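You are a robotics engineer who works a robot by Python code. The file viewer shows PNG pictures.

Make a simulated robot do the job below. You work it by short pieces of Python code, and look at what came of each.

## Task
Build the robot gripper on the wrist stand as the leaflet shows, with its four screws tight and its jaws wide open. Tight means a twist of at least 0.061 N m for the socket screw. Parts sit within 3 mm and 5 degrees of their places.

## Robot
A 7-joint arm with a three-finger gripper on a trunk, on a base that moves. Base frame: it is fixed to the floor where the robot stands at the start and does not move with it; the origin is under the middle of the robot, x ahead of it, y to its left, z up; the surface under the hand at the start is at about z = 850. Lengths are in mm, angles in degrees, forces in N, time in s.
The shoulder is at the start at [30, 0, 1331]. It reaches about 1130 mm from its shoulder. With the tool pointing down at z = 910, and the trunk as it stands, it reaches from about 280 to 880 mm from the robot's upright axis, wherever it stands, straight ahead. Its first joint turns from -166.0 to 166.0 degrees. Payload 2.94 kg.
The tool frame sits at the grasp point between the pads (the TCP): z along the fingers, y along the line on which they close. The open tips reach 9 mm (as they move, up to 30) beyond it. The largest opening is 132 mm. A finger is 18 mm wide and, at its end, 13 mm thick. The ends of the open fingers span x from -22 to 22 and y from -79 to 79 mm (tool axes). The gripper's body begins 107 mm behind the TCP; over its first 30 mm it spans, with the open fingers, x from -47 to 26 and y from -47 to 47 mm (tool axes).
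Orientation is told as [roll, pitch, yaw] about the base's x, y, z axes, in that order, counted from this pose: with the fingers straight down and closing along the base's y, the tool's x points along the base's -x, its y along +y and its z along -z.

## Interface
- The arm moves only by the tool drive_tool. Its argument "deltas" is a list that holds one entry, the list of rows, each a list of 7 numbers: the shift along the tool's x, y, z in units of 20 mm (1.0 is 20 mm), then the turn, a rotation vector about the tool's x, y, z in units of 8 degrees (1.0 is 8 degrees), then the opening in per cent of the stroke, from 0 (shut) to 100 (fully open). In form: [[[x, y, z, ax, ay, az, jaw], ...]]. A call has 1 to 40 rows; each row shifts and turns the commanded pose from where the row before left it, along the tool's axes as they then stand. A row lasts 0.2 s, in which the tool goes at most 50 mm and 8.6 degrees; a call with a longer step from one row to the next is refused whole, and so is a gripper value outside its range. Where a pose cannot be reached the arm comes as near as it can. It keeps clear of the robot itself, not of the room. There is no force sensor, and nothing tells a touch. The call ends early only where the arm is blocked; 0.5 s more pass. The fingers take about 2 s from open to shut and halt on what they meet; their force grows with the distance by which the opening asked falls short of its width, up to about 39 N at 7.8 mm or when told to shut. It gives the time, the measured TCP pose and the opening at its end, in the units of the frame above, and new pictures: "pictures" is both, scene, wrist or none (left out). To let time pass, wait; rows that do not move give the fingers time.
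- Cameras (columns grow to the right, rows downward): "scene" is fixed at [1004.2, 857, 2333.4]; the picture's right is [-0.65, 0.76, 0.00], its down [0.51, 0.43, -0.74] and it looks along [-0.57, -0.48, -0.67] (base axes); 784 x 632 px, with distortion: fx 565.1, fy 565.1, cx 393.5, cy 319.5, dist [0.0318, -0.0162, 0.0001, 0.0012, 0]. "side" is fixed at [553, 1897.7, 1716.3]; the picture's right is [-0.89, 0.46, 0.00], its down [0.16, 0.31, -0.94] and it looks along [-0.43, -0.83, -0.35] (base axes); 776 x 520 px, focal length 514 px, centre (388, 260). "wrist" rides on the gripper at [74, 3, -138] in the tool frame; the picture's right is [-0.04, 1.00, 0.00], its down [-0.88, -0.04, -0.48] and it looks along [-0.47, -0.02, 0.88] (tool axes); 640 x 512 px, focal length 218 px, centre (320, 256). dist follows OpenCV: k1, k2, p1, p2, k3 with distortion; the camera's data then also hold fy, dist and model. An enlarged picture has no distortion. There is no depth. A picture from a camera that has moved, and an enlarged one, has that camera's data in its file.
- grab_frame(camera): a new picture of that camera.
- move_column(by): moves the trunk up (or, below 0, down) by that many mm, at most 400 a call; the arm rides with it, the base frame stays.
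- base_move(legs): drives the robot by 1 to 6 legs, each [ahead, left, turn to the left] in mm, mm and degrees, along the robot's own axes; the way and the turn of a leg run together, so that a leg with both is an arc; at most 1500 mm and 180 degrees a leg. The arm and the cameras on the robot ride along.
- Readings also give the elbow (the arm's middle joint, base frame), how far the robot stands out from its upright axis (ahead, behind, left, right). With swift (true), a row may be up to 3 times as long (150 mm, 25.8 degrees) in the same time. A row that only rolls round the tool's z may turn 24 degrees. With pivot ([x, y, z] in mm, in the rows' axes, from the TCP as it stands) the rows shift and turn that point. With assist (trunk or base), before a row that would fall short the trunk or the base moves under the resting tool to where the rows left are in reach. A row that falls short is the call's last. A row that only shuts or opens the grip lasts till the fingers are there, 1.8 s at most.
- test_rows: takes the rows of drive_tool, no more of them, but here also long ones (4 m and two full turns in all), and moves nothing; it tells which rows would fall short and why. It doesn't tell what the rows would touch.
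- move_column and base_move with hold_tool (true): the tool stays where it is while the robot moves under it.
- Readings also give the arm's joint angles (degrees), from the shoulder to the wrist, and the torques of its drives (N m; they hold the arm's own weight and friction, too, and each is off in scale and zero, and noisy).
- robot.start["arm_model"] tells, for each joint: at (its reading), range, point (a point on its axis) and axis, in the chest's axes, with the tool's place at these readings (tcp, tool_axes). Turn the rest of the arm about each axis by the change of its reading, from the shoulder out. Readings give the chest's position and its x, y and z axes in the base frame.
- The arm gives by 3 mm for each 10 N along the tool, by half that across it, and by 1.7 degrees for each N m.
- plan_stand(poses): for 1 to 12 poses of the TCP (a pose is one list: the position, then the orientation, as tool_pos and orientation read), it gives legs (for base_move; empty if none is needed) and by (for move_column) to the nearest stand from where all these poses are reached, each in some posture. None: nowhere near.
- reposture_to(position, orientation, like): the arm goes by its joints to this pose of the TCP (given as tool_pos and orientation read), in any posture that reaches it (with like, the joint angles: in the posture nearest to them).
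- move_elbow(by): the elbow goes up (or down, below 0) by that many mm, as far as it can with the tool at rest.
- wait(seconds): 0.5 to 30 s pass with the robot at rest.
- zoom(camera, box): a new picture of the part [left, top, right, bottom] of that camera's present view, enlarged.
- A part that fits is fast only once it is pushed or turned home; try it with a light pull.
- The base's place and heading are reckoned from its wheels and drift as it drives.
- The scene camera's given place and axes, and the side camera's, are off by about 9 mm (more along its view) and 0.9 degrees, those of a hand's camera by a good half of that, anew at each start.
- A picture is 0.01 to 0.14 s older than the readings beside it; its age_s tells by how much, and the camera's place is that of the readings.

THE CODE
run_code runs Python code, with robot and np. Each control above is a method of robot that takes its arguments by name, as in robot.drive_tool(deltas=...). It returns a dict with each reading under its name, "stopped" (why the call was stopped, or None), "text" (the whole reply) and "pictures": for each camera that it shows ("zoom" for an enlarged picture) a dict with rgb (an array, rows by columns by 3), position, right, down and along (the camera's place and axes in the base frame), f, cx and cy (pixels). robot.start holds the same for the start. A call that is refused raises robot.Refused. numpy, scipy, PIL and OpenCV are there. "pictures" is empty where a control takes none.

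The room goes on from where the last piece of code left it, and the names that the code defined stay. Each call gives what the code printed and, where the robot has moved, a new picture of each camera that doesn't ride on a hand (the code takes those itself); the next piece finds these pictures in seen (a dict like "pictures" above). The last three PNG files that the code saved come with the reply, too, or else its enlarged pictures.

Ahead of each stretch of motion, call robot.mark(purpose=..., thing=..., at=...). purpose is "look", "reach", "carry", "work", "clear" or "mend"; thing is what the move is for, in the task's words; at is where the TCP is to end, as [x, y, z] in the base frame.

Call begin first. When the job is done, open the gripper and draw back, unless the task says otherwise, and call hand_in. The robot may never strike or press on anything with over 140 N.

Request:
begin()

```text
The code runs in /workdir/runs/start0.
clock: 0.0
tool_pos: [50.4, -510.7, 1118.1]
orientation: [0.2, 0.0, 0.0]
gripper_width: 131.7
joint angles: [87.8, 9.3, 33.4, 99.1, 0.0, 38.0, -87.8]
joint torques: [2.56, -27.38, -20.25, -10.63, 0.05, -0.11, -0.18]
elbow: [37.7, -216.5, 1691.1]
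trunk travel left (down, up): [-395.0, 145.0]
robot x, y, heading: [0.1, -2.0, 0.2]
stands out: [270.0, 298.0, 270.0, 598.0]
chest position: [1.5, -3.0, 1330.2]
chest axes: [[1.0, 0.0, -0.0006], [0.0, 1.0, 0.0029], [0.0006, -0.0029, 1.0]]
at 0 s; pictures: scene, side
```

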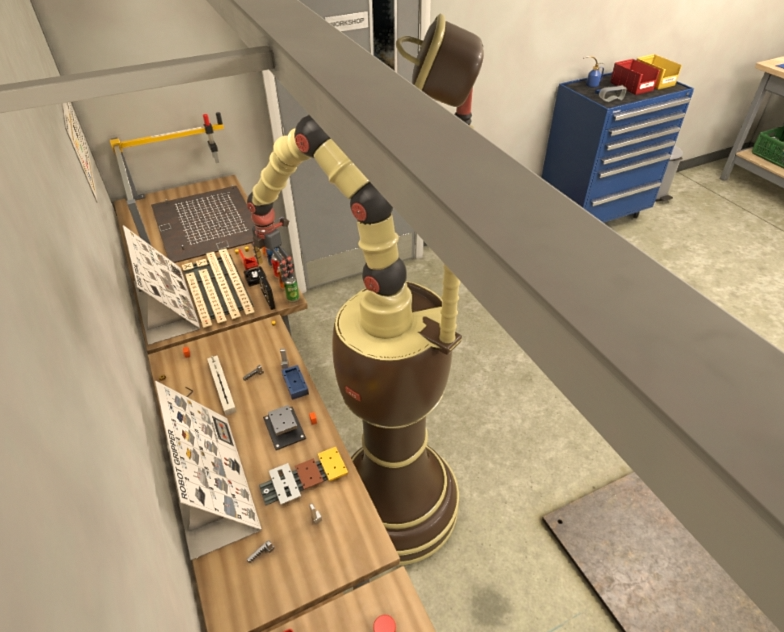

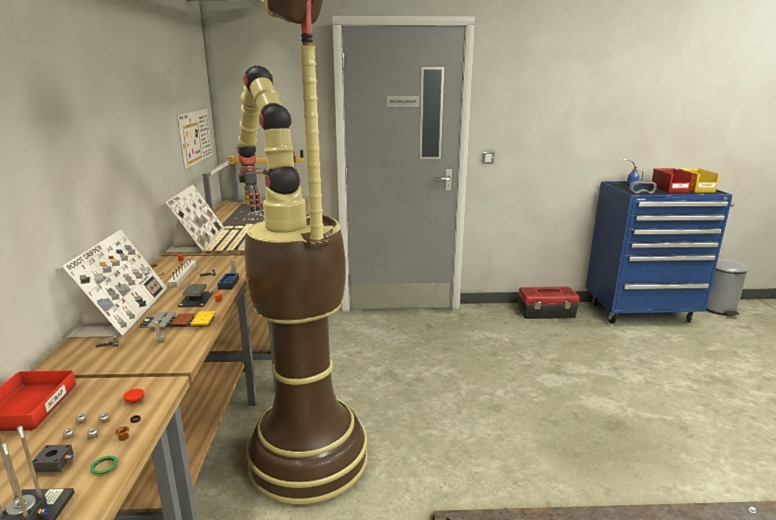

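```python
print(robot.start.keys())
print(robot.start['text'])
print(robot.start['arm_model'])
from PIL import Image
def save(p,name):
    Image.fromarray(np.asarray(p['rgb']).astype(np.uint8)).save(name)
z=robot.zoom(camera='scene',box=[140,370,280,540]); save(z['pictures']['zoom'],'a.png')
print({k:v for k,v in z['pictures']['zoom'].items() if k!='rgb'}, z['pictures']['zoom']['rgb'].shape)
z=robot.zoom(camera='side',box=[55,220,175,340]); save(z['pictures']['zoom'],'b.png')
z=robot.zoom(camera='scene',box=[170,330,370,580]); save(z['pictures']['zoom'],'c.png')
```

```text
dict_keys(['stopped', 'text', 'clock', 'tool_pos', 'orientation', 'gripper_width', 'joint angles', 'joint torques', 'elbow', 'trunk travel left (down, up)', 'robot x, y, heading', 'stands out', 'chest position', 'chest axes', 'pictures', 'arm_model'])
clock: 0.0
tool_pos: [50.4, -510.7, 1118.1]
orientation: [0.2, 0.0, 0.0]
gripper_width: 131.7
joint angles: [87.8, 9.3, 33.4, 99.1, 0.0, 38.0, -87.8]
joint torques: [2.56, -27.38, -20.25, -10.63, 0.05, -0.11, -0.18]
elbow: [37.7, -216.5, 1691.1]
trunk travel left (down, up): [-395.0, 145.0]
robot x, y, heading: [0.1, -2.0, 0.2]
stands out: [270.0, 298.0, 270.0, 598.0]
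chest position: [1.5, -3.0, 1330.2]
chest axes: [[1.0, 0.0, -0.0006], [0.0, 1.0, 0.0029], [0.0006, -0.0029, 1.0]]
{'at': [87.79, 9.29, 33.43, 99.15, -0.01, 38.02, -87.78], 'range': [[-164.0, 164.0], [-84.0, 118.0], [-26.0, 95.0], [2.0, 147.0], [-164.0, 164.0], [-115.0, 115.0], [-172.0, 172.0]], 'point': [[29.3, 3.3, -176.9], [29.1, 3.8, 1.1], [30.4, -31.6, 221.9], [37.3, -213.3, 358.4], [41.8, -327.7, 280.5], [48.6, -501.5, 60.2], [48.7, -501.9, -9.8]], 'axis': [[0.0006, -0.0029, -1.0], [0.9993, 0.0386, 0.0005], [0.9993, 0.0386, 0.0005], [0.9993, 0.0386, 0.0005], [0.0244, -0.6193, -0.7848], [0.9992, 0.0388, 0.0004], [0.0006, -0.0047, -1.0]], 'slides': [False, False, False, False, False, False, False], 'tcp': [48.8, -502.8, -207.8], 'tool_axes': [[-1.0, 0.0, -0.0006], [0.0, 1.0, -0.0047], [0.0006, -0.0047, -1.0]]}
{'position': array([1004.2,  857. , 2333.4]), 'right': array([-0.6456,  0.7636,  0.    ]), 'down': array([ 0.5131,  0.4338, -0.7406]), 'along': array([-0.5656, -0.4782, -0.672 ]), 'f': 2126.0, 'cx': 1079.3, 'cy': -189.3, 'age_s': 0.108} (636, 784, 3)
at 0 s; pictures: a.png, b.png, c.png
```

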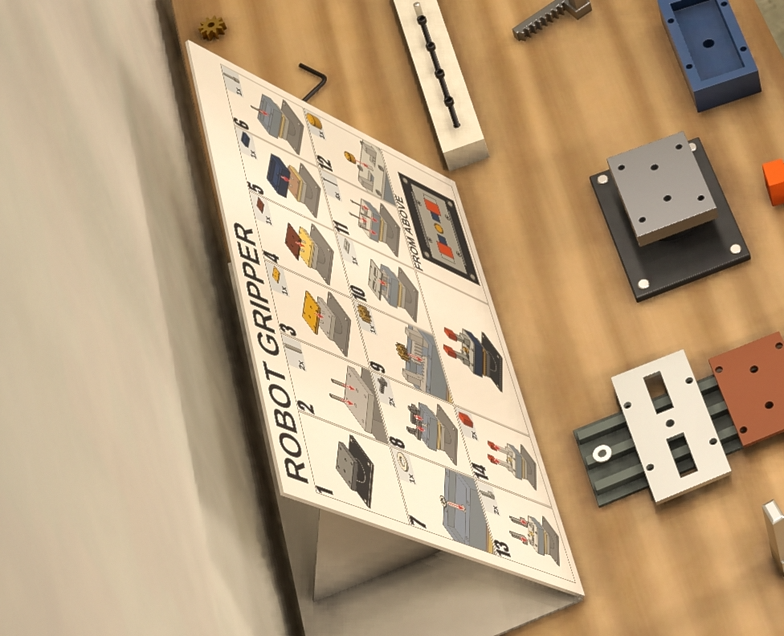

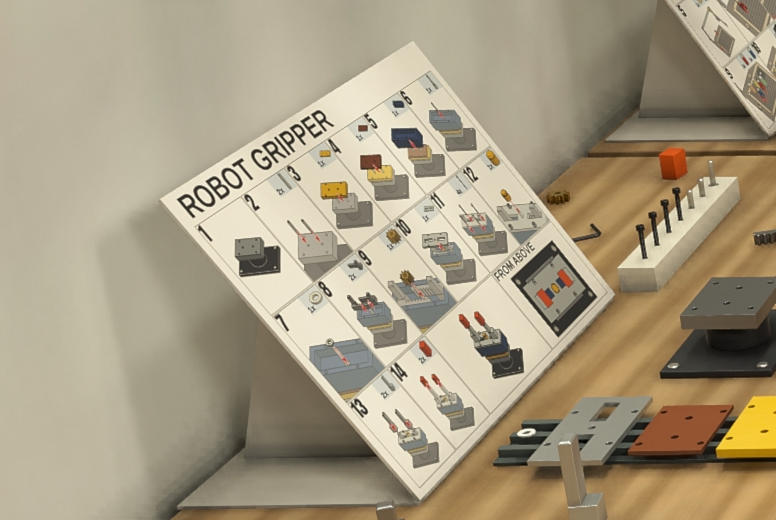

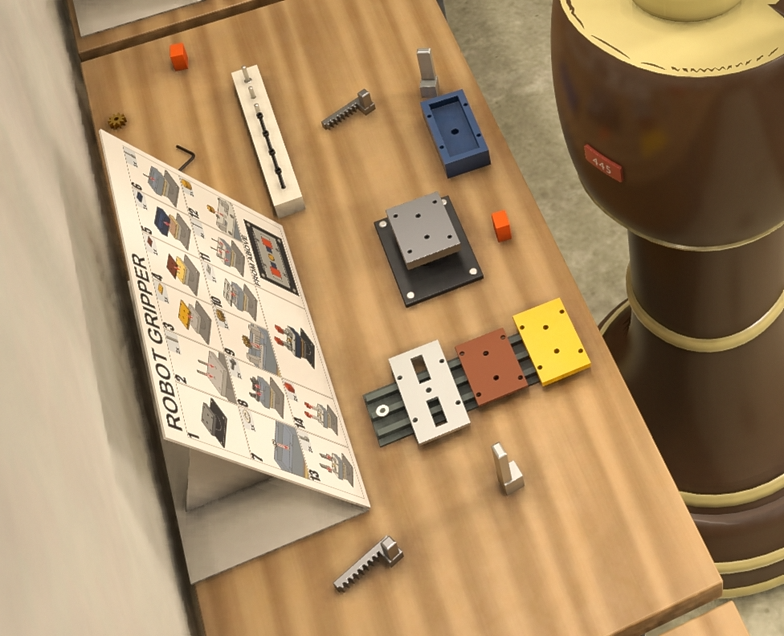

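```python
import cv2
def zoomp(cam,box):
    return robot.zoom(camera=cam,box=box)['pictures']['zoom']
def ray(p,u,v):
    d=np.array(p['along'])+(u-p['cx'])/p['f']*np.array(p['right'])+(v-p['cy'])/p['f']*np.array(p['down'])
    return np.array(p['position'],float),d/np.linalg.norm(d)
def proj(p,X):
    X=np.asarray(X,float)-np.array(p['position'])
    z=X@np.array(p['along'])
    return np.stack([p['cx']+p['f']*(X@np.array(p['right']))/z,p['cy']+p['f']*(X@np.array(p['down']))/z],-1)
def onz(p,u,v,z):
    o,d=ray(p,u,v); return o+d*(z-o[2])/d[2]
def tri(*rays):
    A=np.zeros((3,3));b=np.zeros(3)
    for o,d in rays:
        M=np.eye(3)-np.outer(d,d);A+=M;b+=M@o
    X=np.linalg.solve(A,b)
    return X,[np.linalg.norm(np.cross(X-o,d)) for o,d in rays]
s1=zoomp('side',[70,225,170,340]); save(s1,'a.png'); print(s1['f'],s1['rgb'].shape)
s2=zoomp('scene',[150,375,265,480]); save(s2,'b.png'); print(s2['f'])
s3=zoomp('scene',[160,440,275,545]); save(s3,'c.png')
```

```text
2325.7 (520, 776, 3)
3435.0
at 0 s; pictures: a.png, b.png, c.png
```

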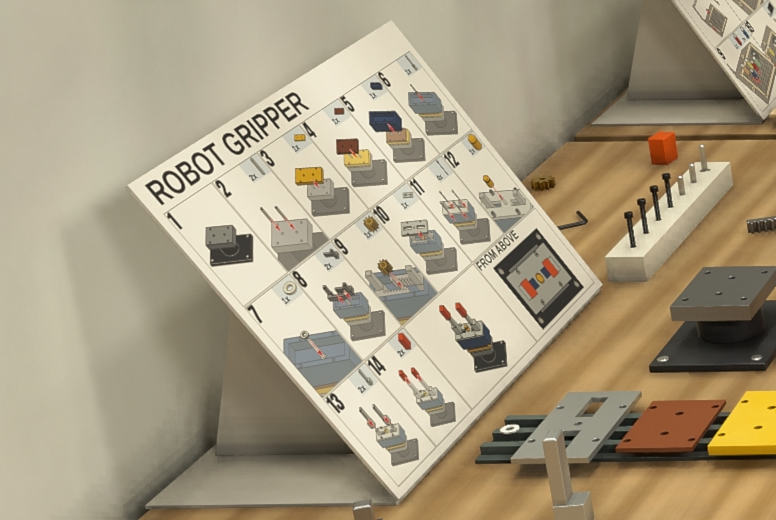

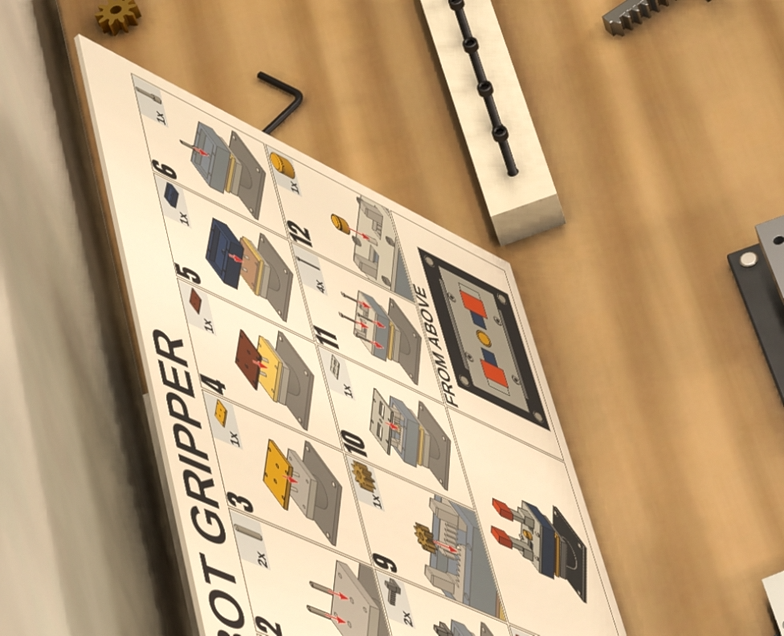

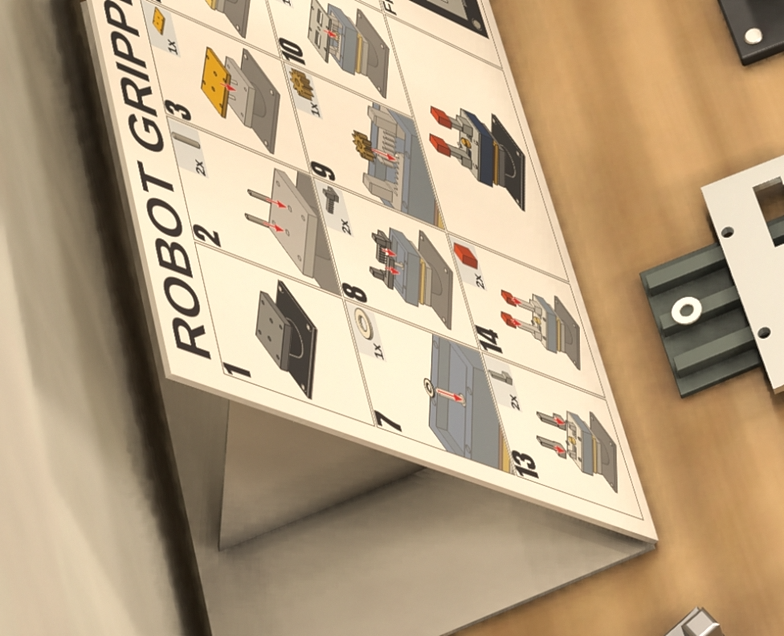

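```python
C=[]
for (pa,a),b in zip([(s3,(168,376)),(s2,(79,35)),(s2,(510,263)),(s3,(656,541))],[(131,186),(392,21),(603,286),(400,501)]):
    X,e=tri(ray(pa,*a),ray(s1,*b)); print(X.round(1),np.round(e,1)); C.append(X)
C=np.array(C)
print(np.linalg.norm(C[1]-C[0]),np.linalg.norm(C[3]-C[0]))
def mosaic(cam,quad,W,H,nx=2,ny=2,ref=None):
    pass
# homography rectification using pixel directions
def rect_from(p_list,corner_rays,W,H):
    # corner rays all share an origin: homography from rect coords to direction
    p0=p_list[0]
    R=np.array([p0['right'],p0['down'],p0['along']])
    pts=np.array([(R@d)[:2]/(R@d)[2] for o,d in corner_rays],np.float32)
    Hm=cv2.getPerspectiveTransform(np.float32([[0,0],[W,0],[W,H],[0,H]]),pts)
    acc=np.zeros((H,W,3));wt=np.zeros((H,W))
    for p in p_list:
        K=np.array([[p['f'],0,p['cx']],[0,p['f'],p['cy']],[0,0,1]])
        im=cv2.warpPerspective(p['rgb'].astype(np.float32),K@Hm,(W,H),flags=cv2.INTER_CUBIC|cv2.WARP_INVERSE_MAP)
        m=np.zeros(p['rgb'].shape[:2],np.float32);m[4:-4,4:-4]=1
        m=cv2.warpPerspective(m,K@Hm,(W,H),flags=cv2.INTER_NEAREST|cv2.WARP_INVERSE_MAP)
        acc+=im*m[...,None];wt+=m
    return np.clip(acc/np.maximum(wt,1e-6)[...,None],0,255).astype(np.uint8)
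sc=[]
for k in range(2):
  for cx_,cy_ in [(205,410),(215,455),(225,500),(200,440),(210,485)]:
    sc.append(zoomp('scene',[cx_-60,cy_-48,cx_+60,cy_+48]))
crs=[ray(s3,168,376),ray(s2,79,35),ray(s2,510,263),ray(s3,656,541)]
L1=rect_from(sc,crs,2100,1500)
sd=[zoomp('side',[cx_-60,cy_-40,cx_+60,cy_+40]) for cx_,cy_ in [(115,262),(115,300),(116,280)]*2]
L2=rect_from(sd,[ray(s1,*b) for b in [(131,186),(392,21),(603,286),(400,501)]],2100,1500)
print(sc[0]['f'],sd[0]['f'])
Image.fromarray(L1).save('a.png');Image.fromarray(L2).save('b.png')
```

```text
[ 787.9   15.5 1110.6] [3.3 3.3]
[ 610.5 -371.1 1105.7] [2.5 2.5]
[ 473.6 -304.8  847.9] [0.7 0.7]
[652.   80.8 853.9] [0.6 0.6]
425.3523630218786 297.73104336054644
3716.0 3326.0
at 0 s; pictures: none, as the robot has not moved
```

View /workdir/runs/start0/a.png

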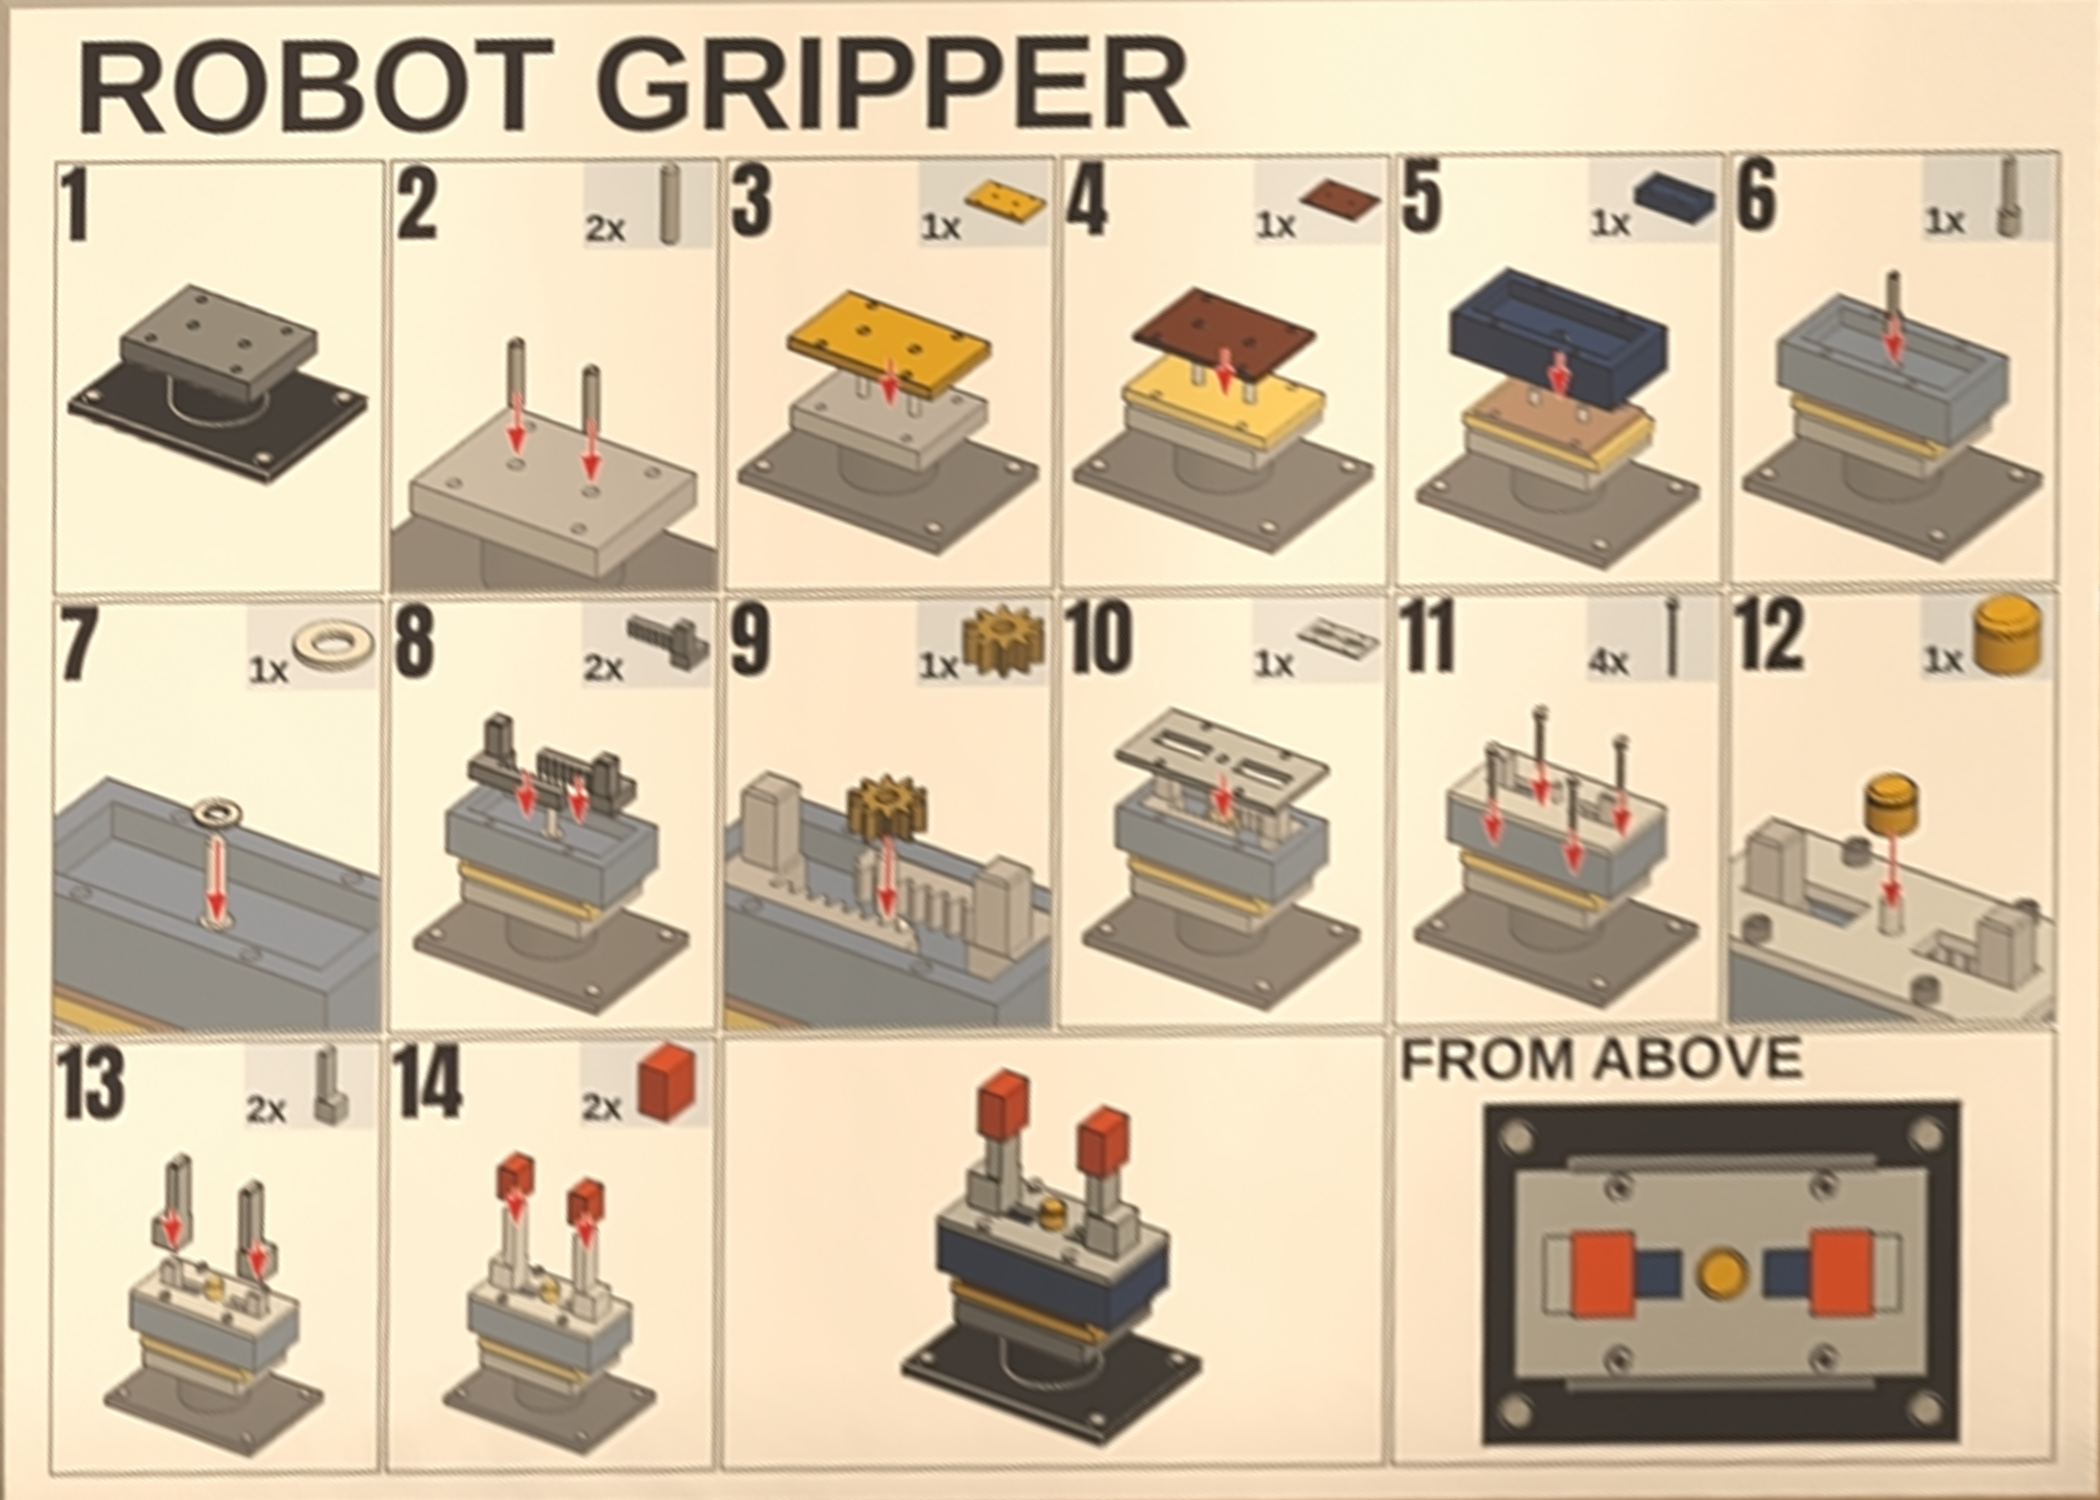

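View /workdir/runs/start0/b.png

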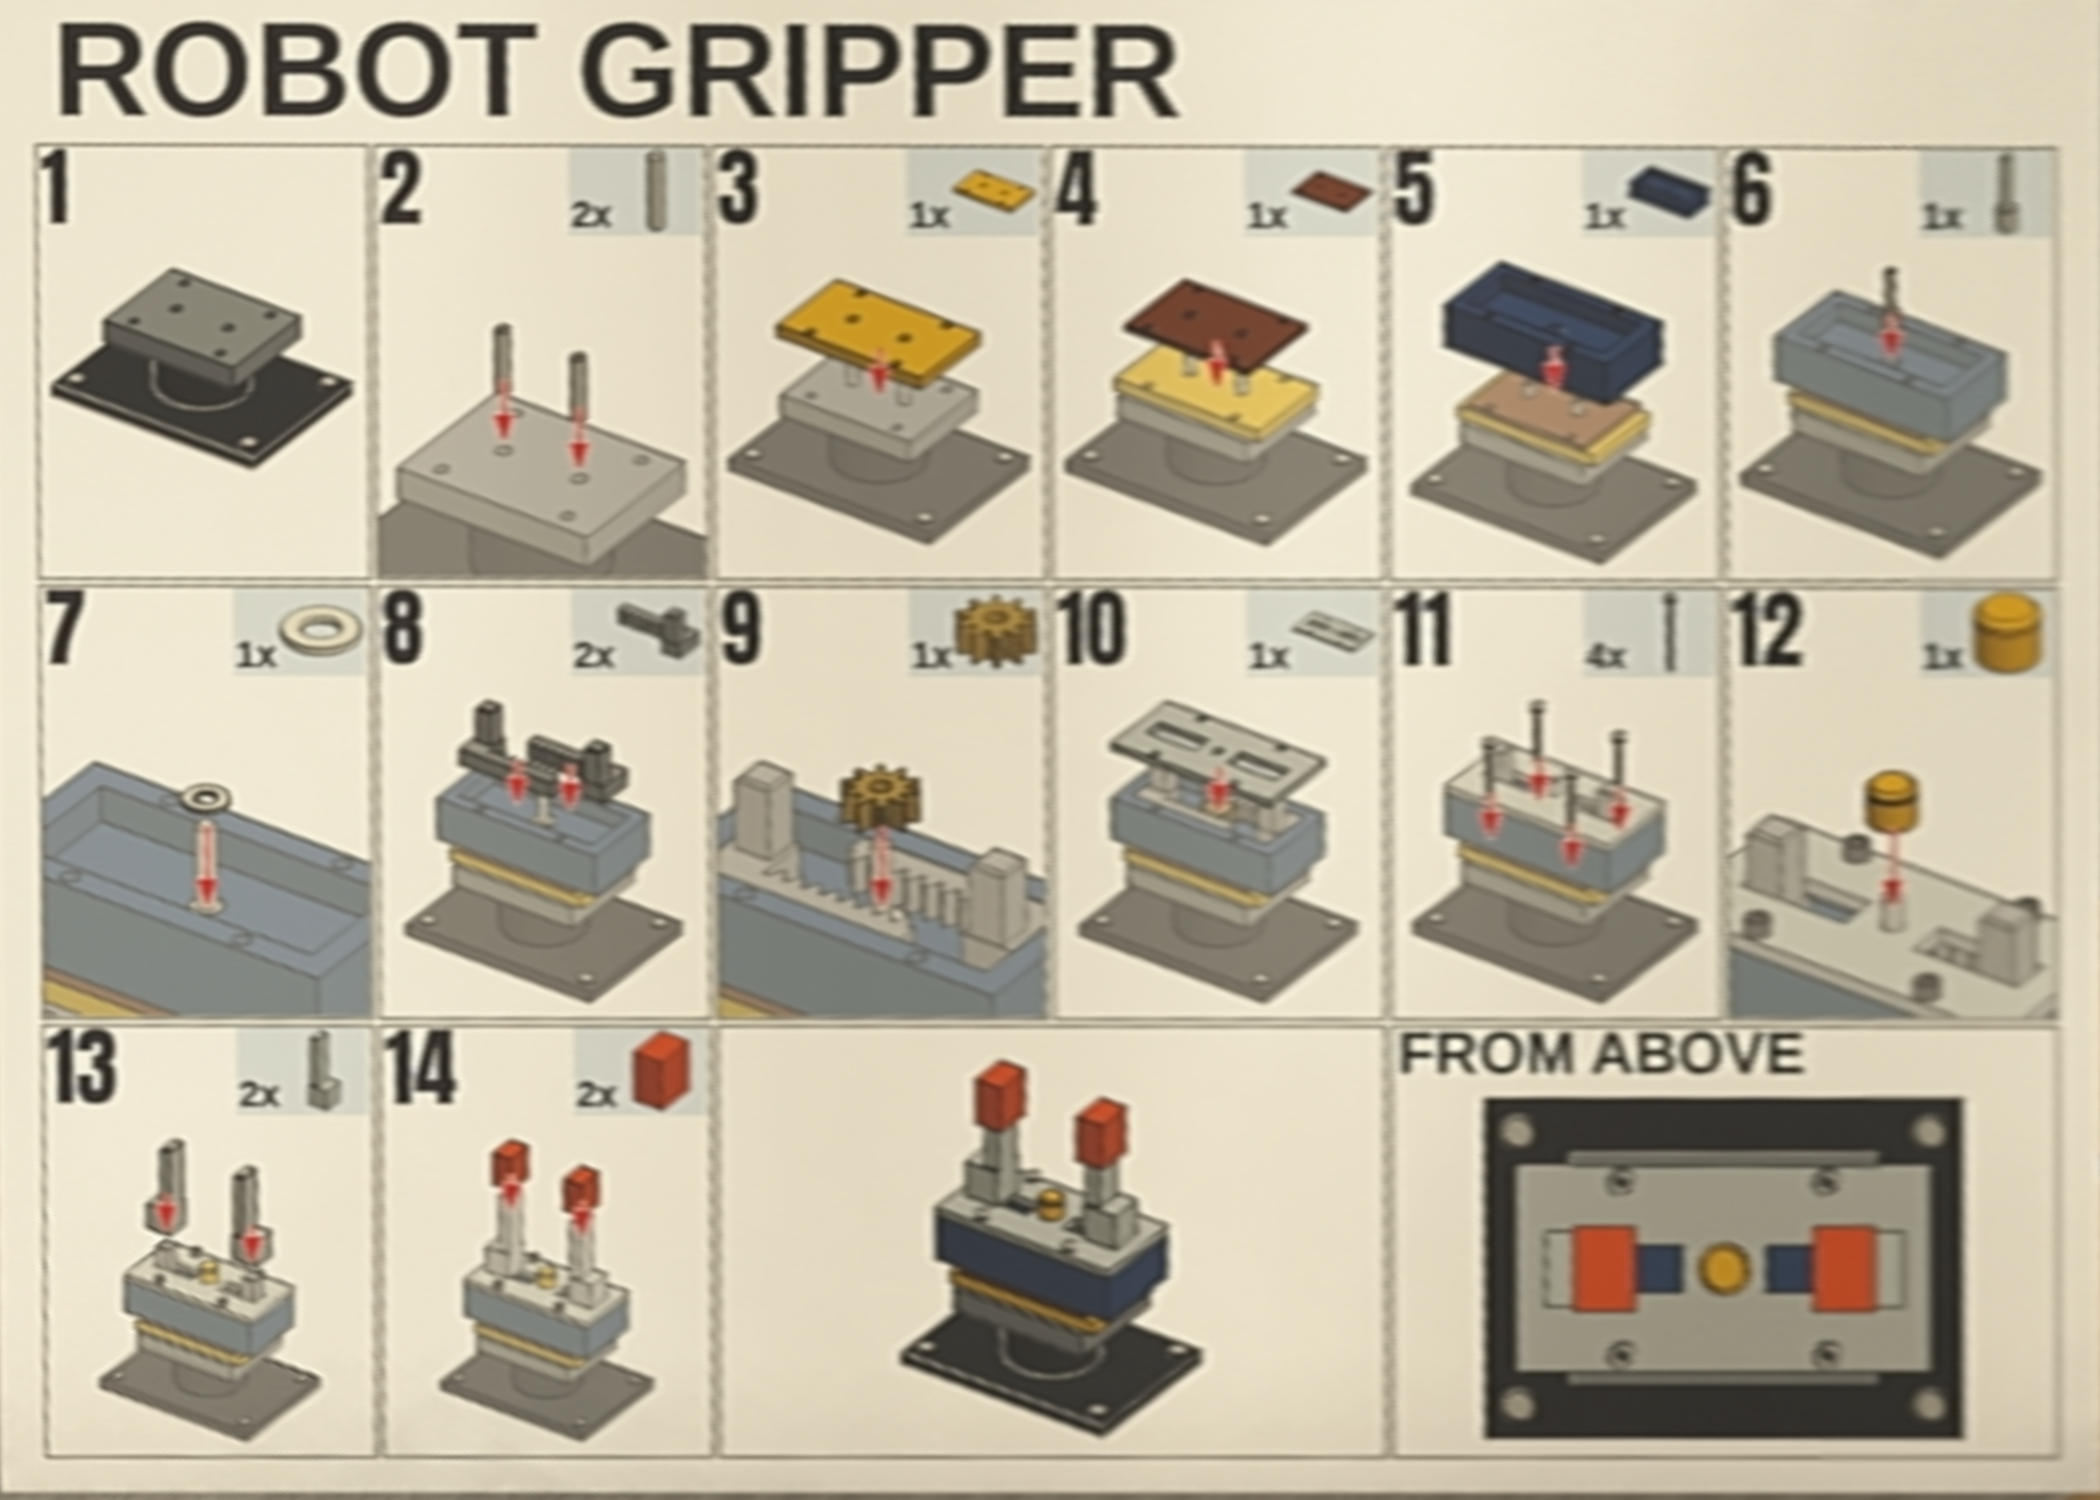

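```python
Image.fromarray(L1).save('leaf1.png')
def ortho(p_list,z,x0,x1,y0,y1,s):
    # picture: up = +x, left = +y ; s px per mm
    W=int((y1-y0)*s);H=int((x1-x0)*s)
    uu,vv=np.meshgrid(np.arange(W),np.arange(H))
    X=np.stack([x1-vv/s,y1-uu/s,np.full(uu.shape,float(z))],-1)
    acc=np.zeros((H,W,3));wt=np.zeros((H,W))
    for p in p_list:
        q=proj(p,X).astype(np.float32)
        im=cv2.remap(p['rgb'].astype(np.float32),q[...,0],q[...,1],cv2.INTER_CUBIC)
        h,w=p['rgb'].shape[:2]
        m=((q[...,0]>2)&(q[...,0]<w-3)&(q[...,1]>2)&(q[...,1]<h-3)&(((X-p['position'])@p['along'])>0)).astype(float)
        acc+=im*m[...,None];wt+=m
    return np.clip(acc/np.maximum(wt,1e-6)[...,None],0,255).astype(np.uint8)
def grid(im,x0,x1,y0,y1,s,step):
    im=im.copy()
    for x in np.arange(np.ceil(x0/step)*step,x1,step):
        v=int(round((x1-x)*s)); cv2.line(im,(0,v),(12,v),(0,0,255),1); cv2.putText(im,'%g'%x,(14,v+4),0,0.45,(0,0,255),1)
        for y in np.arange(np.ceil(y0/step)*step,y1,step):
            u=int(round((y1-y)*s)); cv2.drawMarker(im,(u,v),(0,0,255),cv2.MARKER_CROSS,5,1)
    for y in np.arange(np.ceil(y0/step)*step,y1,step):
        u=int(round((y1-y)*s)); cv2.putText(im,'%g'%y,(u-14,14),0,0.45,(0,0,255),1)
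    return im
SC0=[zoomp('scene',[cx_-65,cy_-52,cx_+65,cy_+52]) for cx_ in (190,290,370) for cy_ in (350,430,510,575)]
SD0=[zoomp('side',[cx_-65,cy_-43,cx_+65,cy_+43]) for cx_ in (100,200) for cy_ in (280,340)]
o=grid(ortho(SC0,850,100,850,-650,400,1.8),100,850,-650,400,1.8,50)
Image.fromarray(o).save('a.png')
save(zoomp('side',[130,235,260,322]),'b.png')
save(zoomp('side',[85,285,225,365]),'c.png')
```

```text
at 0 s; pictures: a.png, b.png, c.png
```

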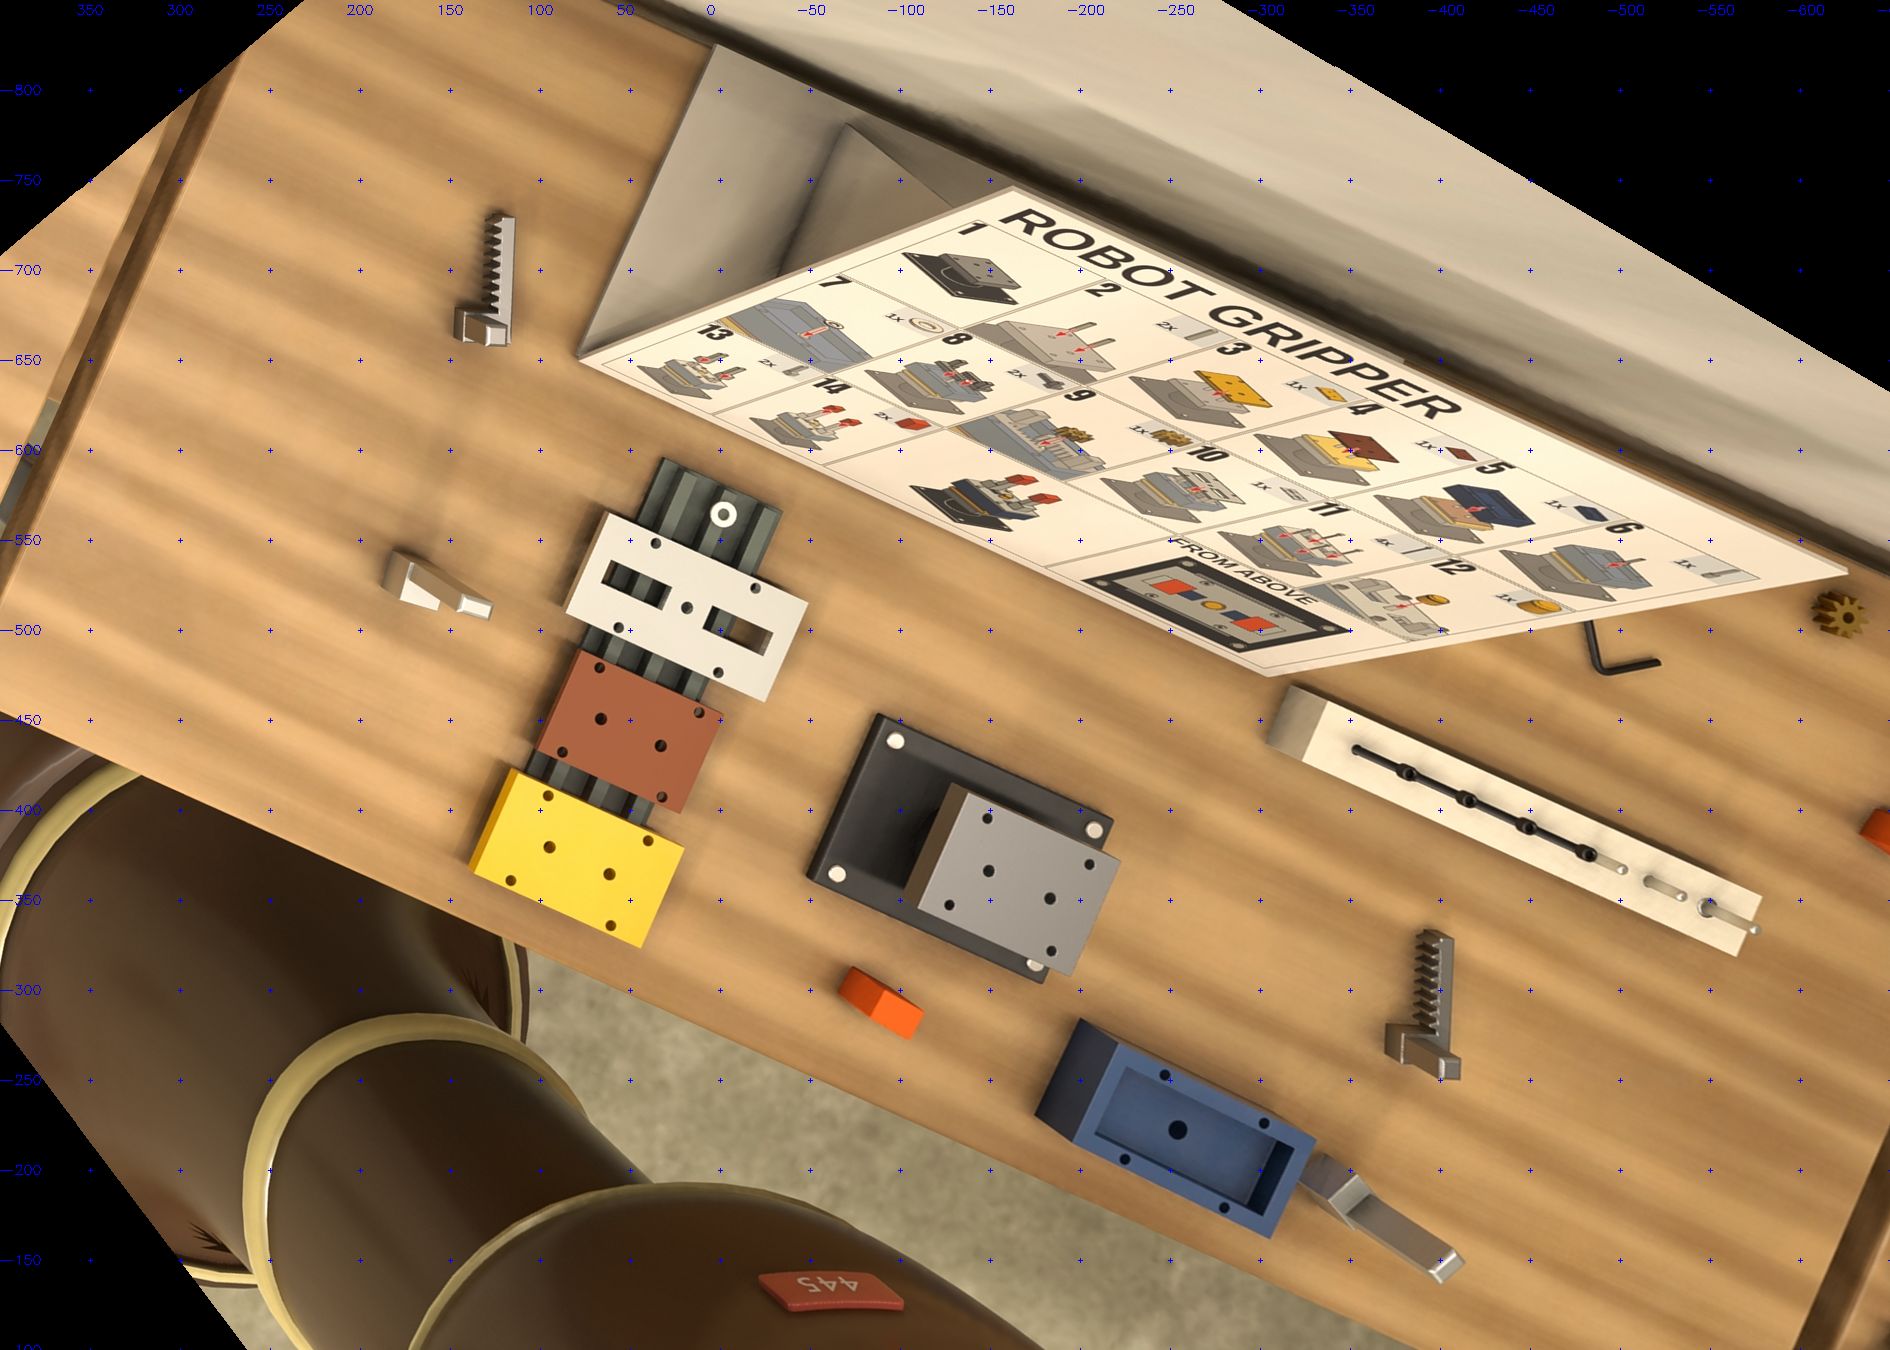

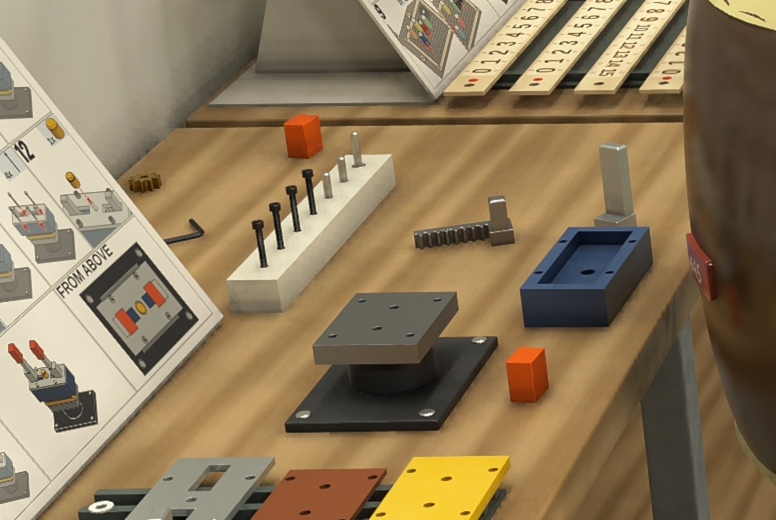

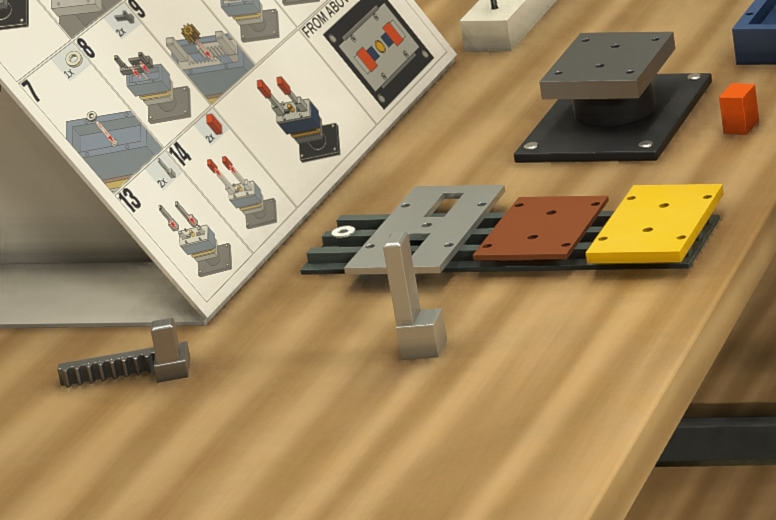

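```python
w=robot.grab_frame(camera='wrist')['pictures']['wrist']; save(w,'a.png'); print({k:v for k,v in w.items() if k!='rgb'})
save(zoomp('scene',[190,270,320,375]),'b.png')
zz=zoomp('wrist',[0,0,640,512]); print({k:v for k,v in zz.items() if k!='rgb'},zz['rgb'].shape)
W0=[zoomp('wrist',[cx_-80,cy_-64,cx_+80,cy_+64]) for cx_ in (80,200,320,440,560) for cy_ in (64,160,256,352,448)]
o=grid(ortho(W0,850,-200,700,-850,100,1.8),-200,700,-850,100,1.8,50)
Image.fromarray(o).save('c.png')
```

```text
{'position': array([ -23.1, -506.4, 1256.1]), 'right': array([ 4.270e-02,  9.991e-01, -6.000e-04]), 'down': array([ 0.8791, -0.0373,  0.4751]), 'along': array([ 0.4746, -0.0208, -0.88  ]), 'f': 217.7, 'cx': 320.0, 'cy': 256.0, 'age_s': 0.108}
{'position': array([ -23.1, -506.4, 1256.1]), 'right': array([ 4.270e-02,  9.991e-01, -6.000e-04]), 'down': array([ 0.8791, -0.0373,  0.4751]), 'along': array([ 0.4746, -0.0208, -0.88  ]), 'f': 217.7, 'cx': 320.0, 'cy': 256.0, 'age_s': 0.108} (512, 640, 3)
at 0 s; pictures: a.png, b.png, c.png
```

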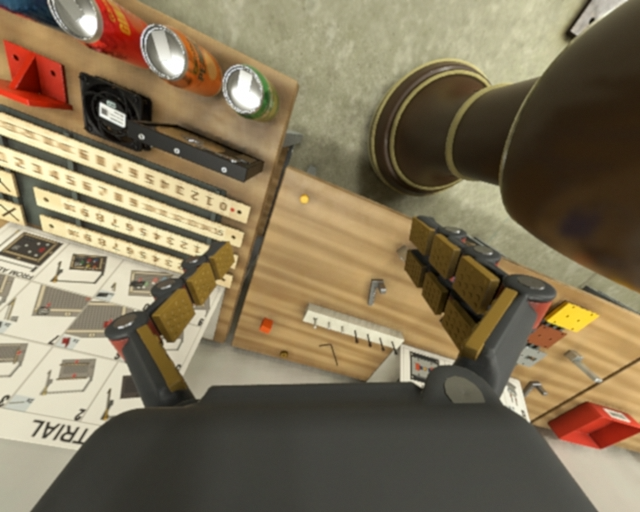

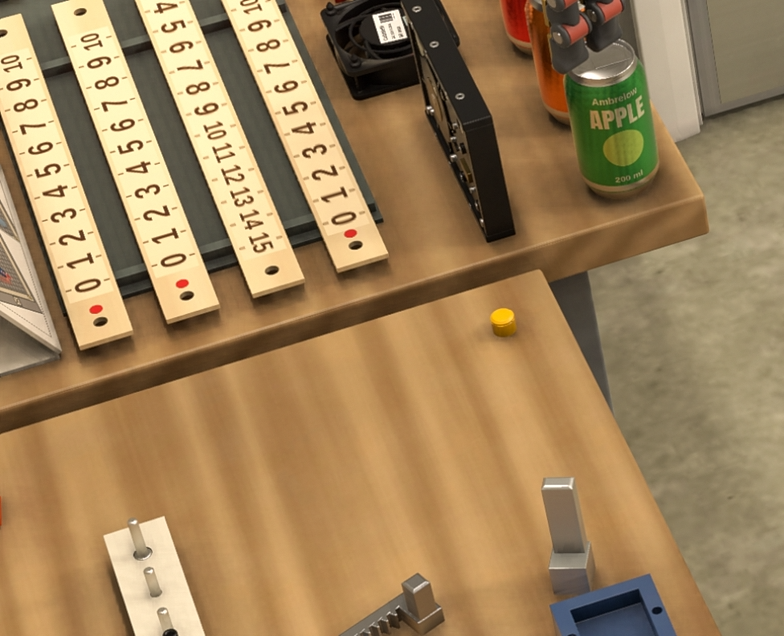

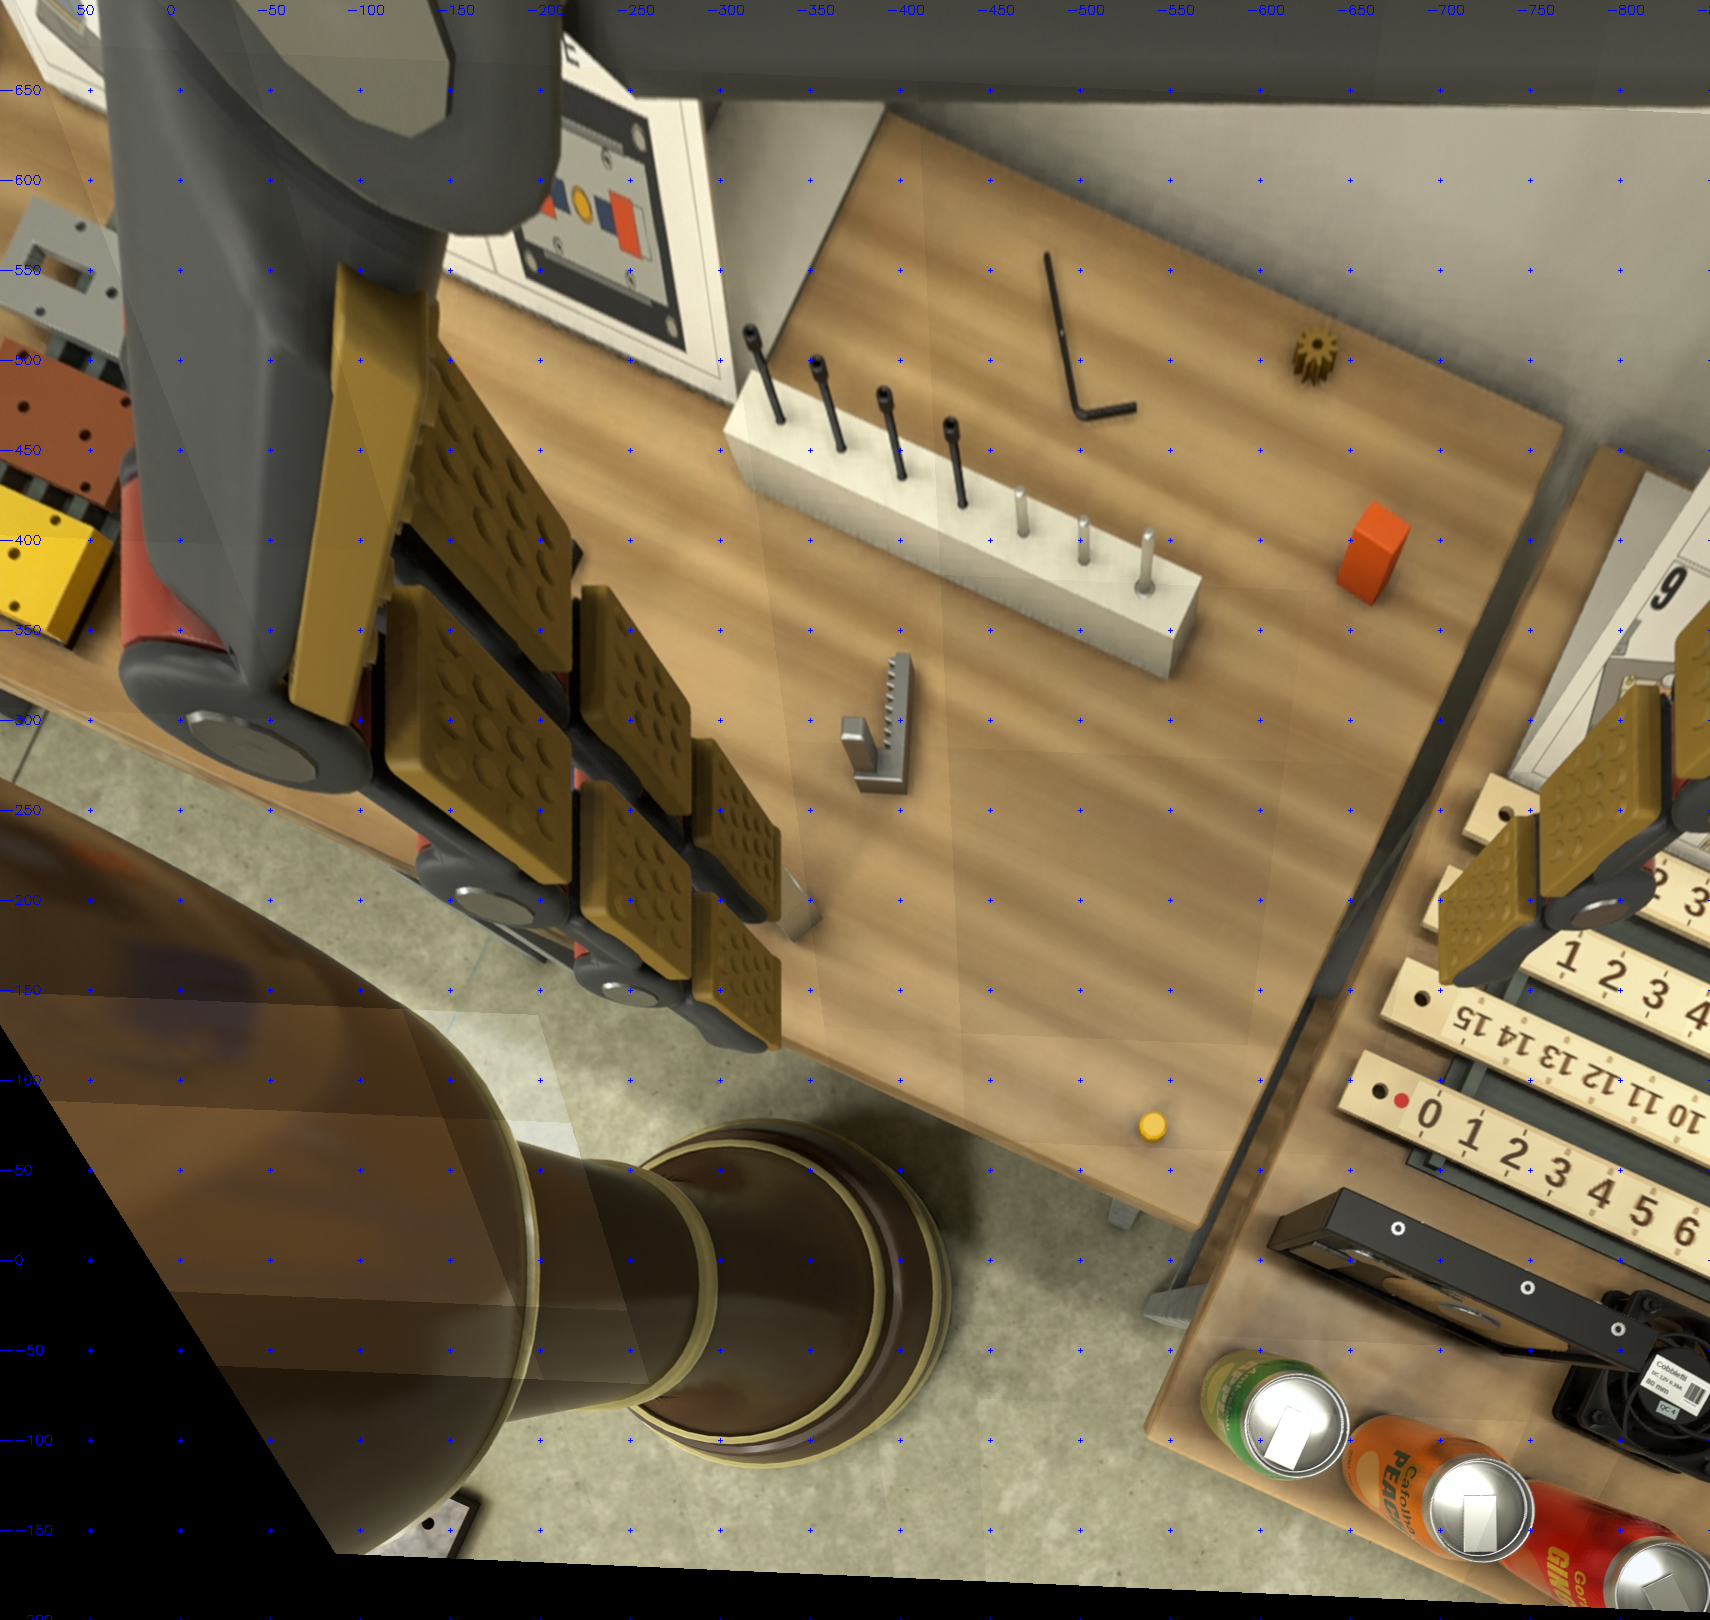

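```python
save(zoomp('wrist',[380,200,570,400]),'a.png')
save(zoomp('side',[220,150,280,230]),'b.png')
save(zoomp('scene',[240,205,320,295]),'c.png')
```

```text
at 0 s; pictures: a.png, b.png, c.png
```

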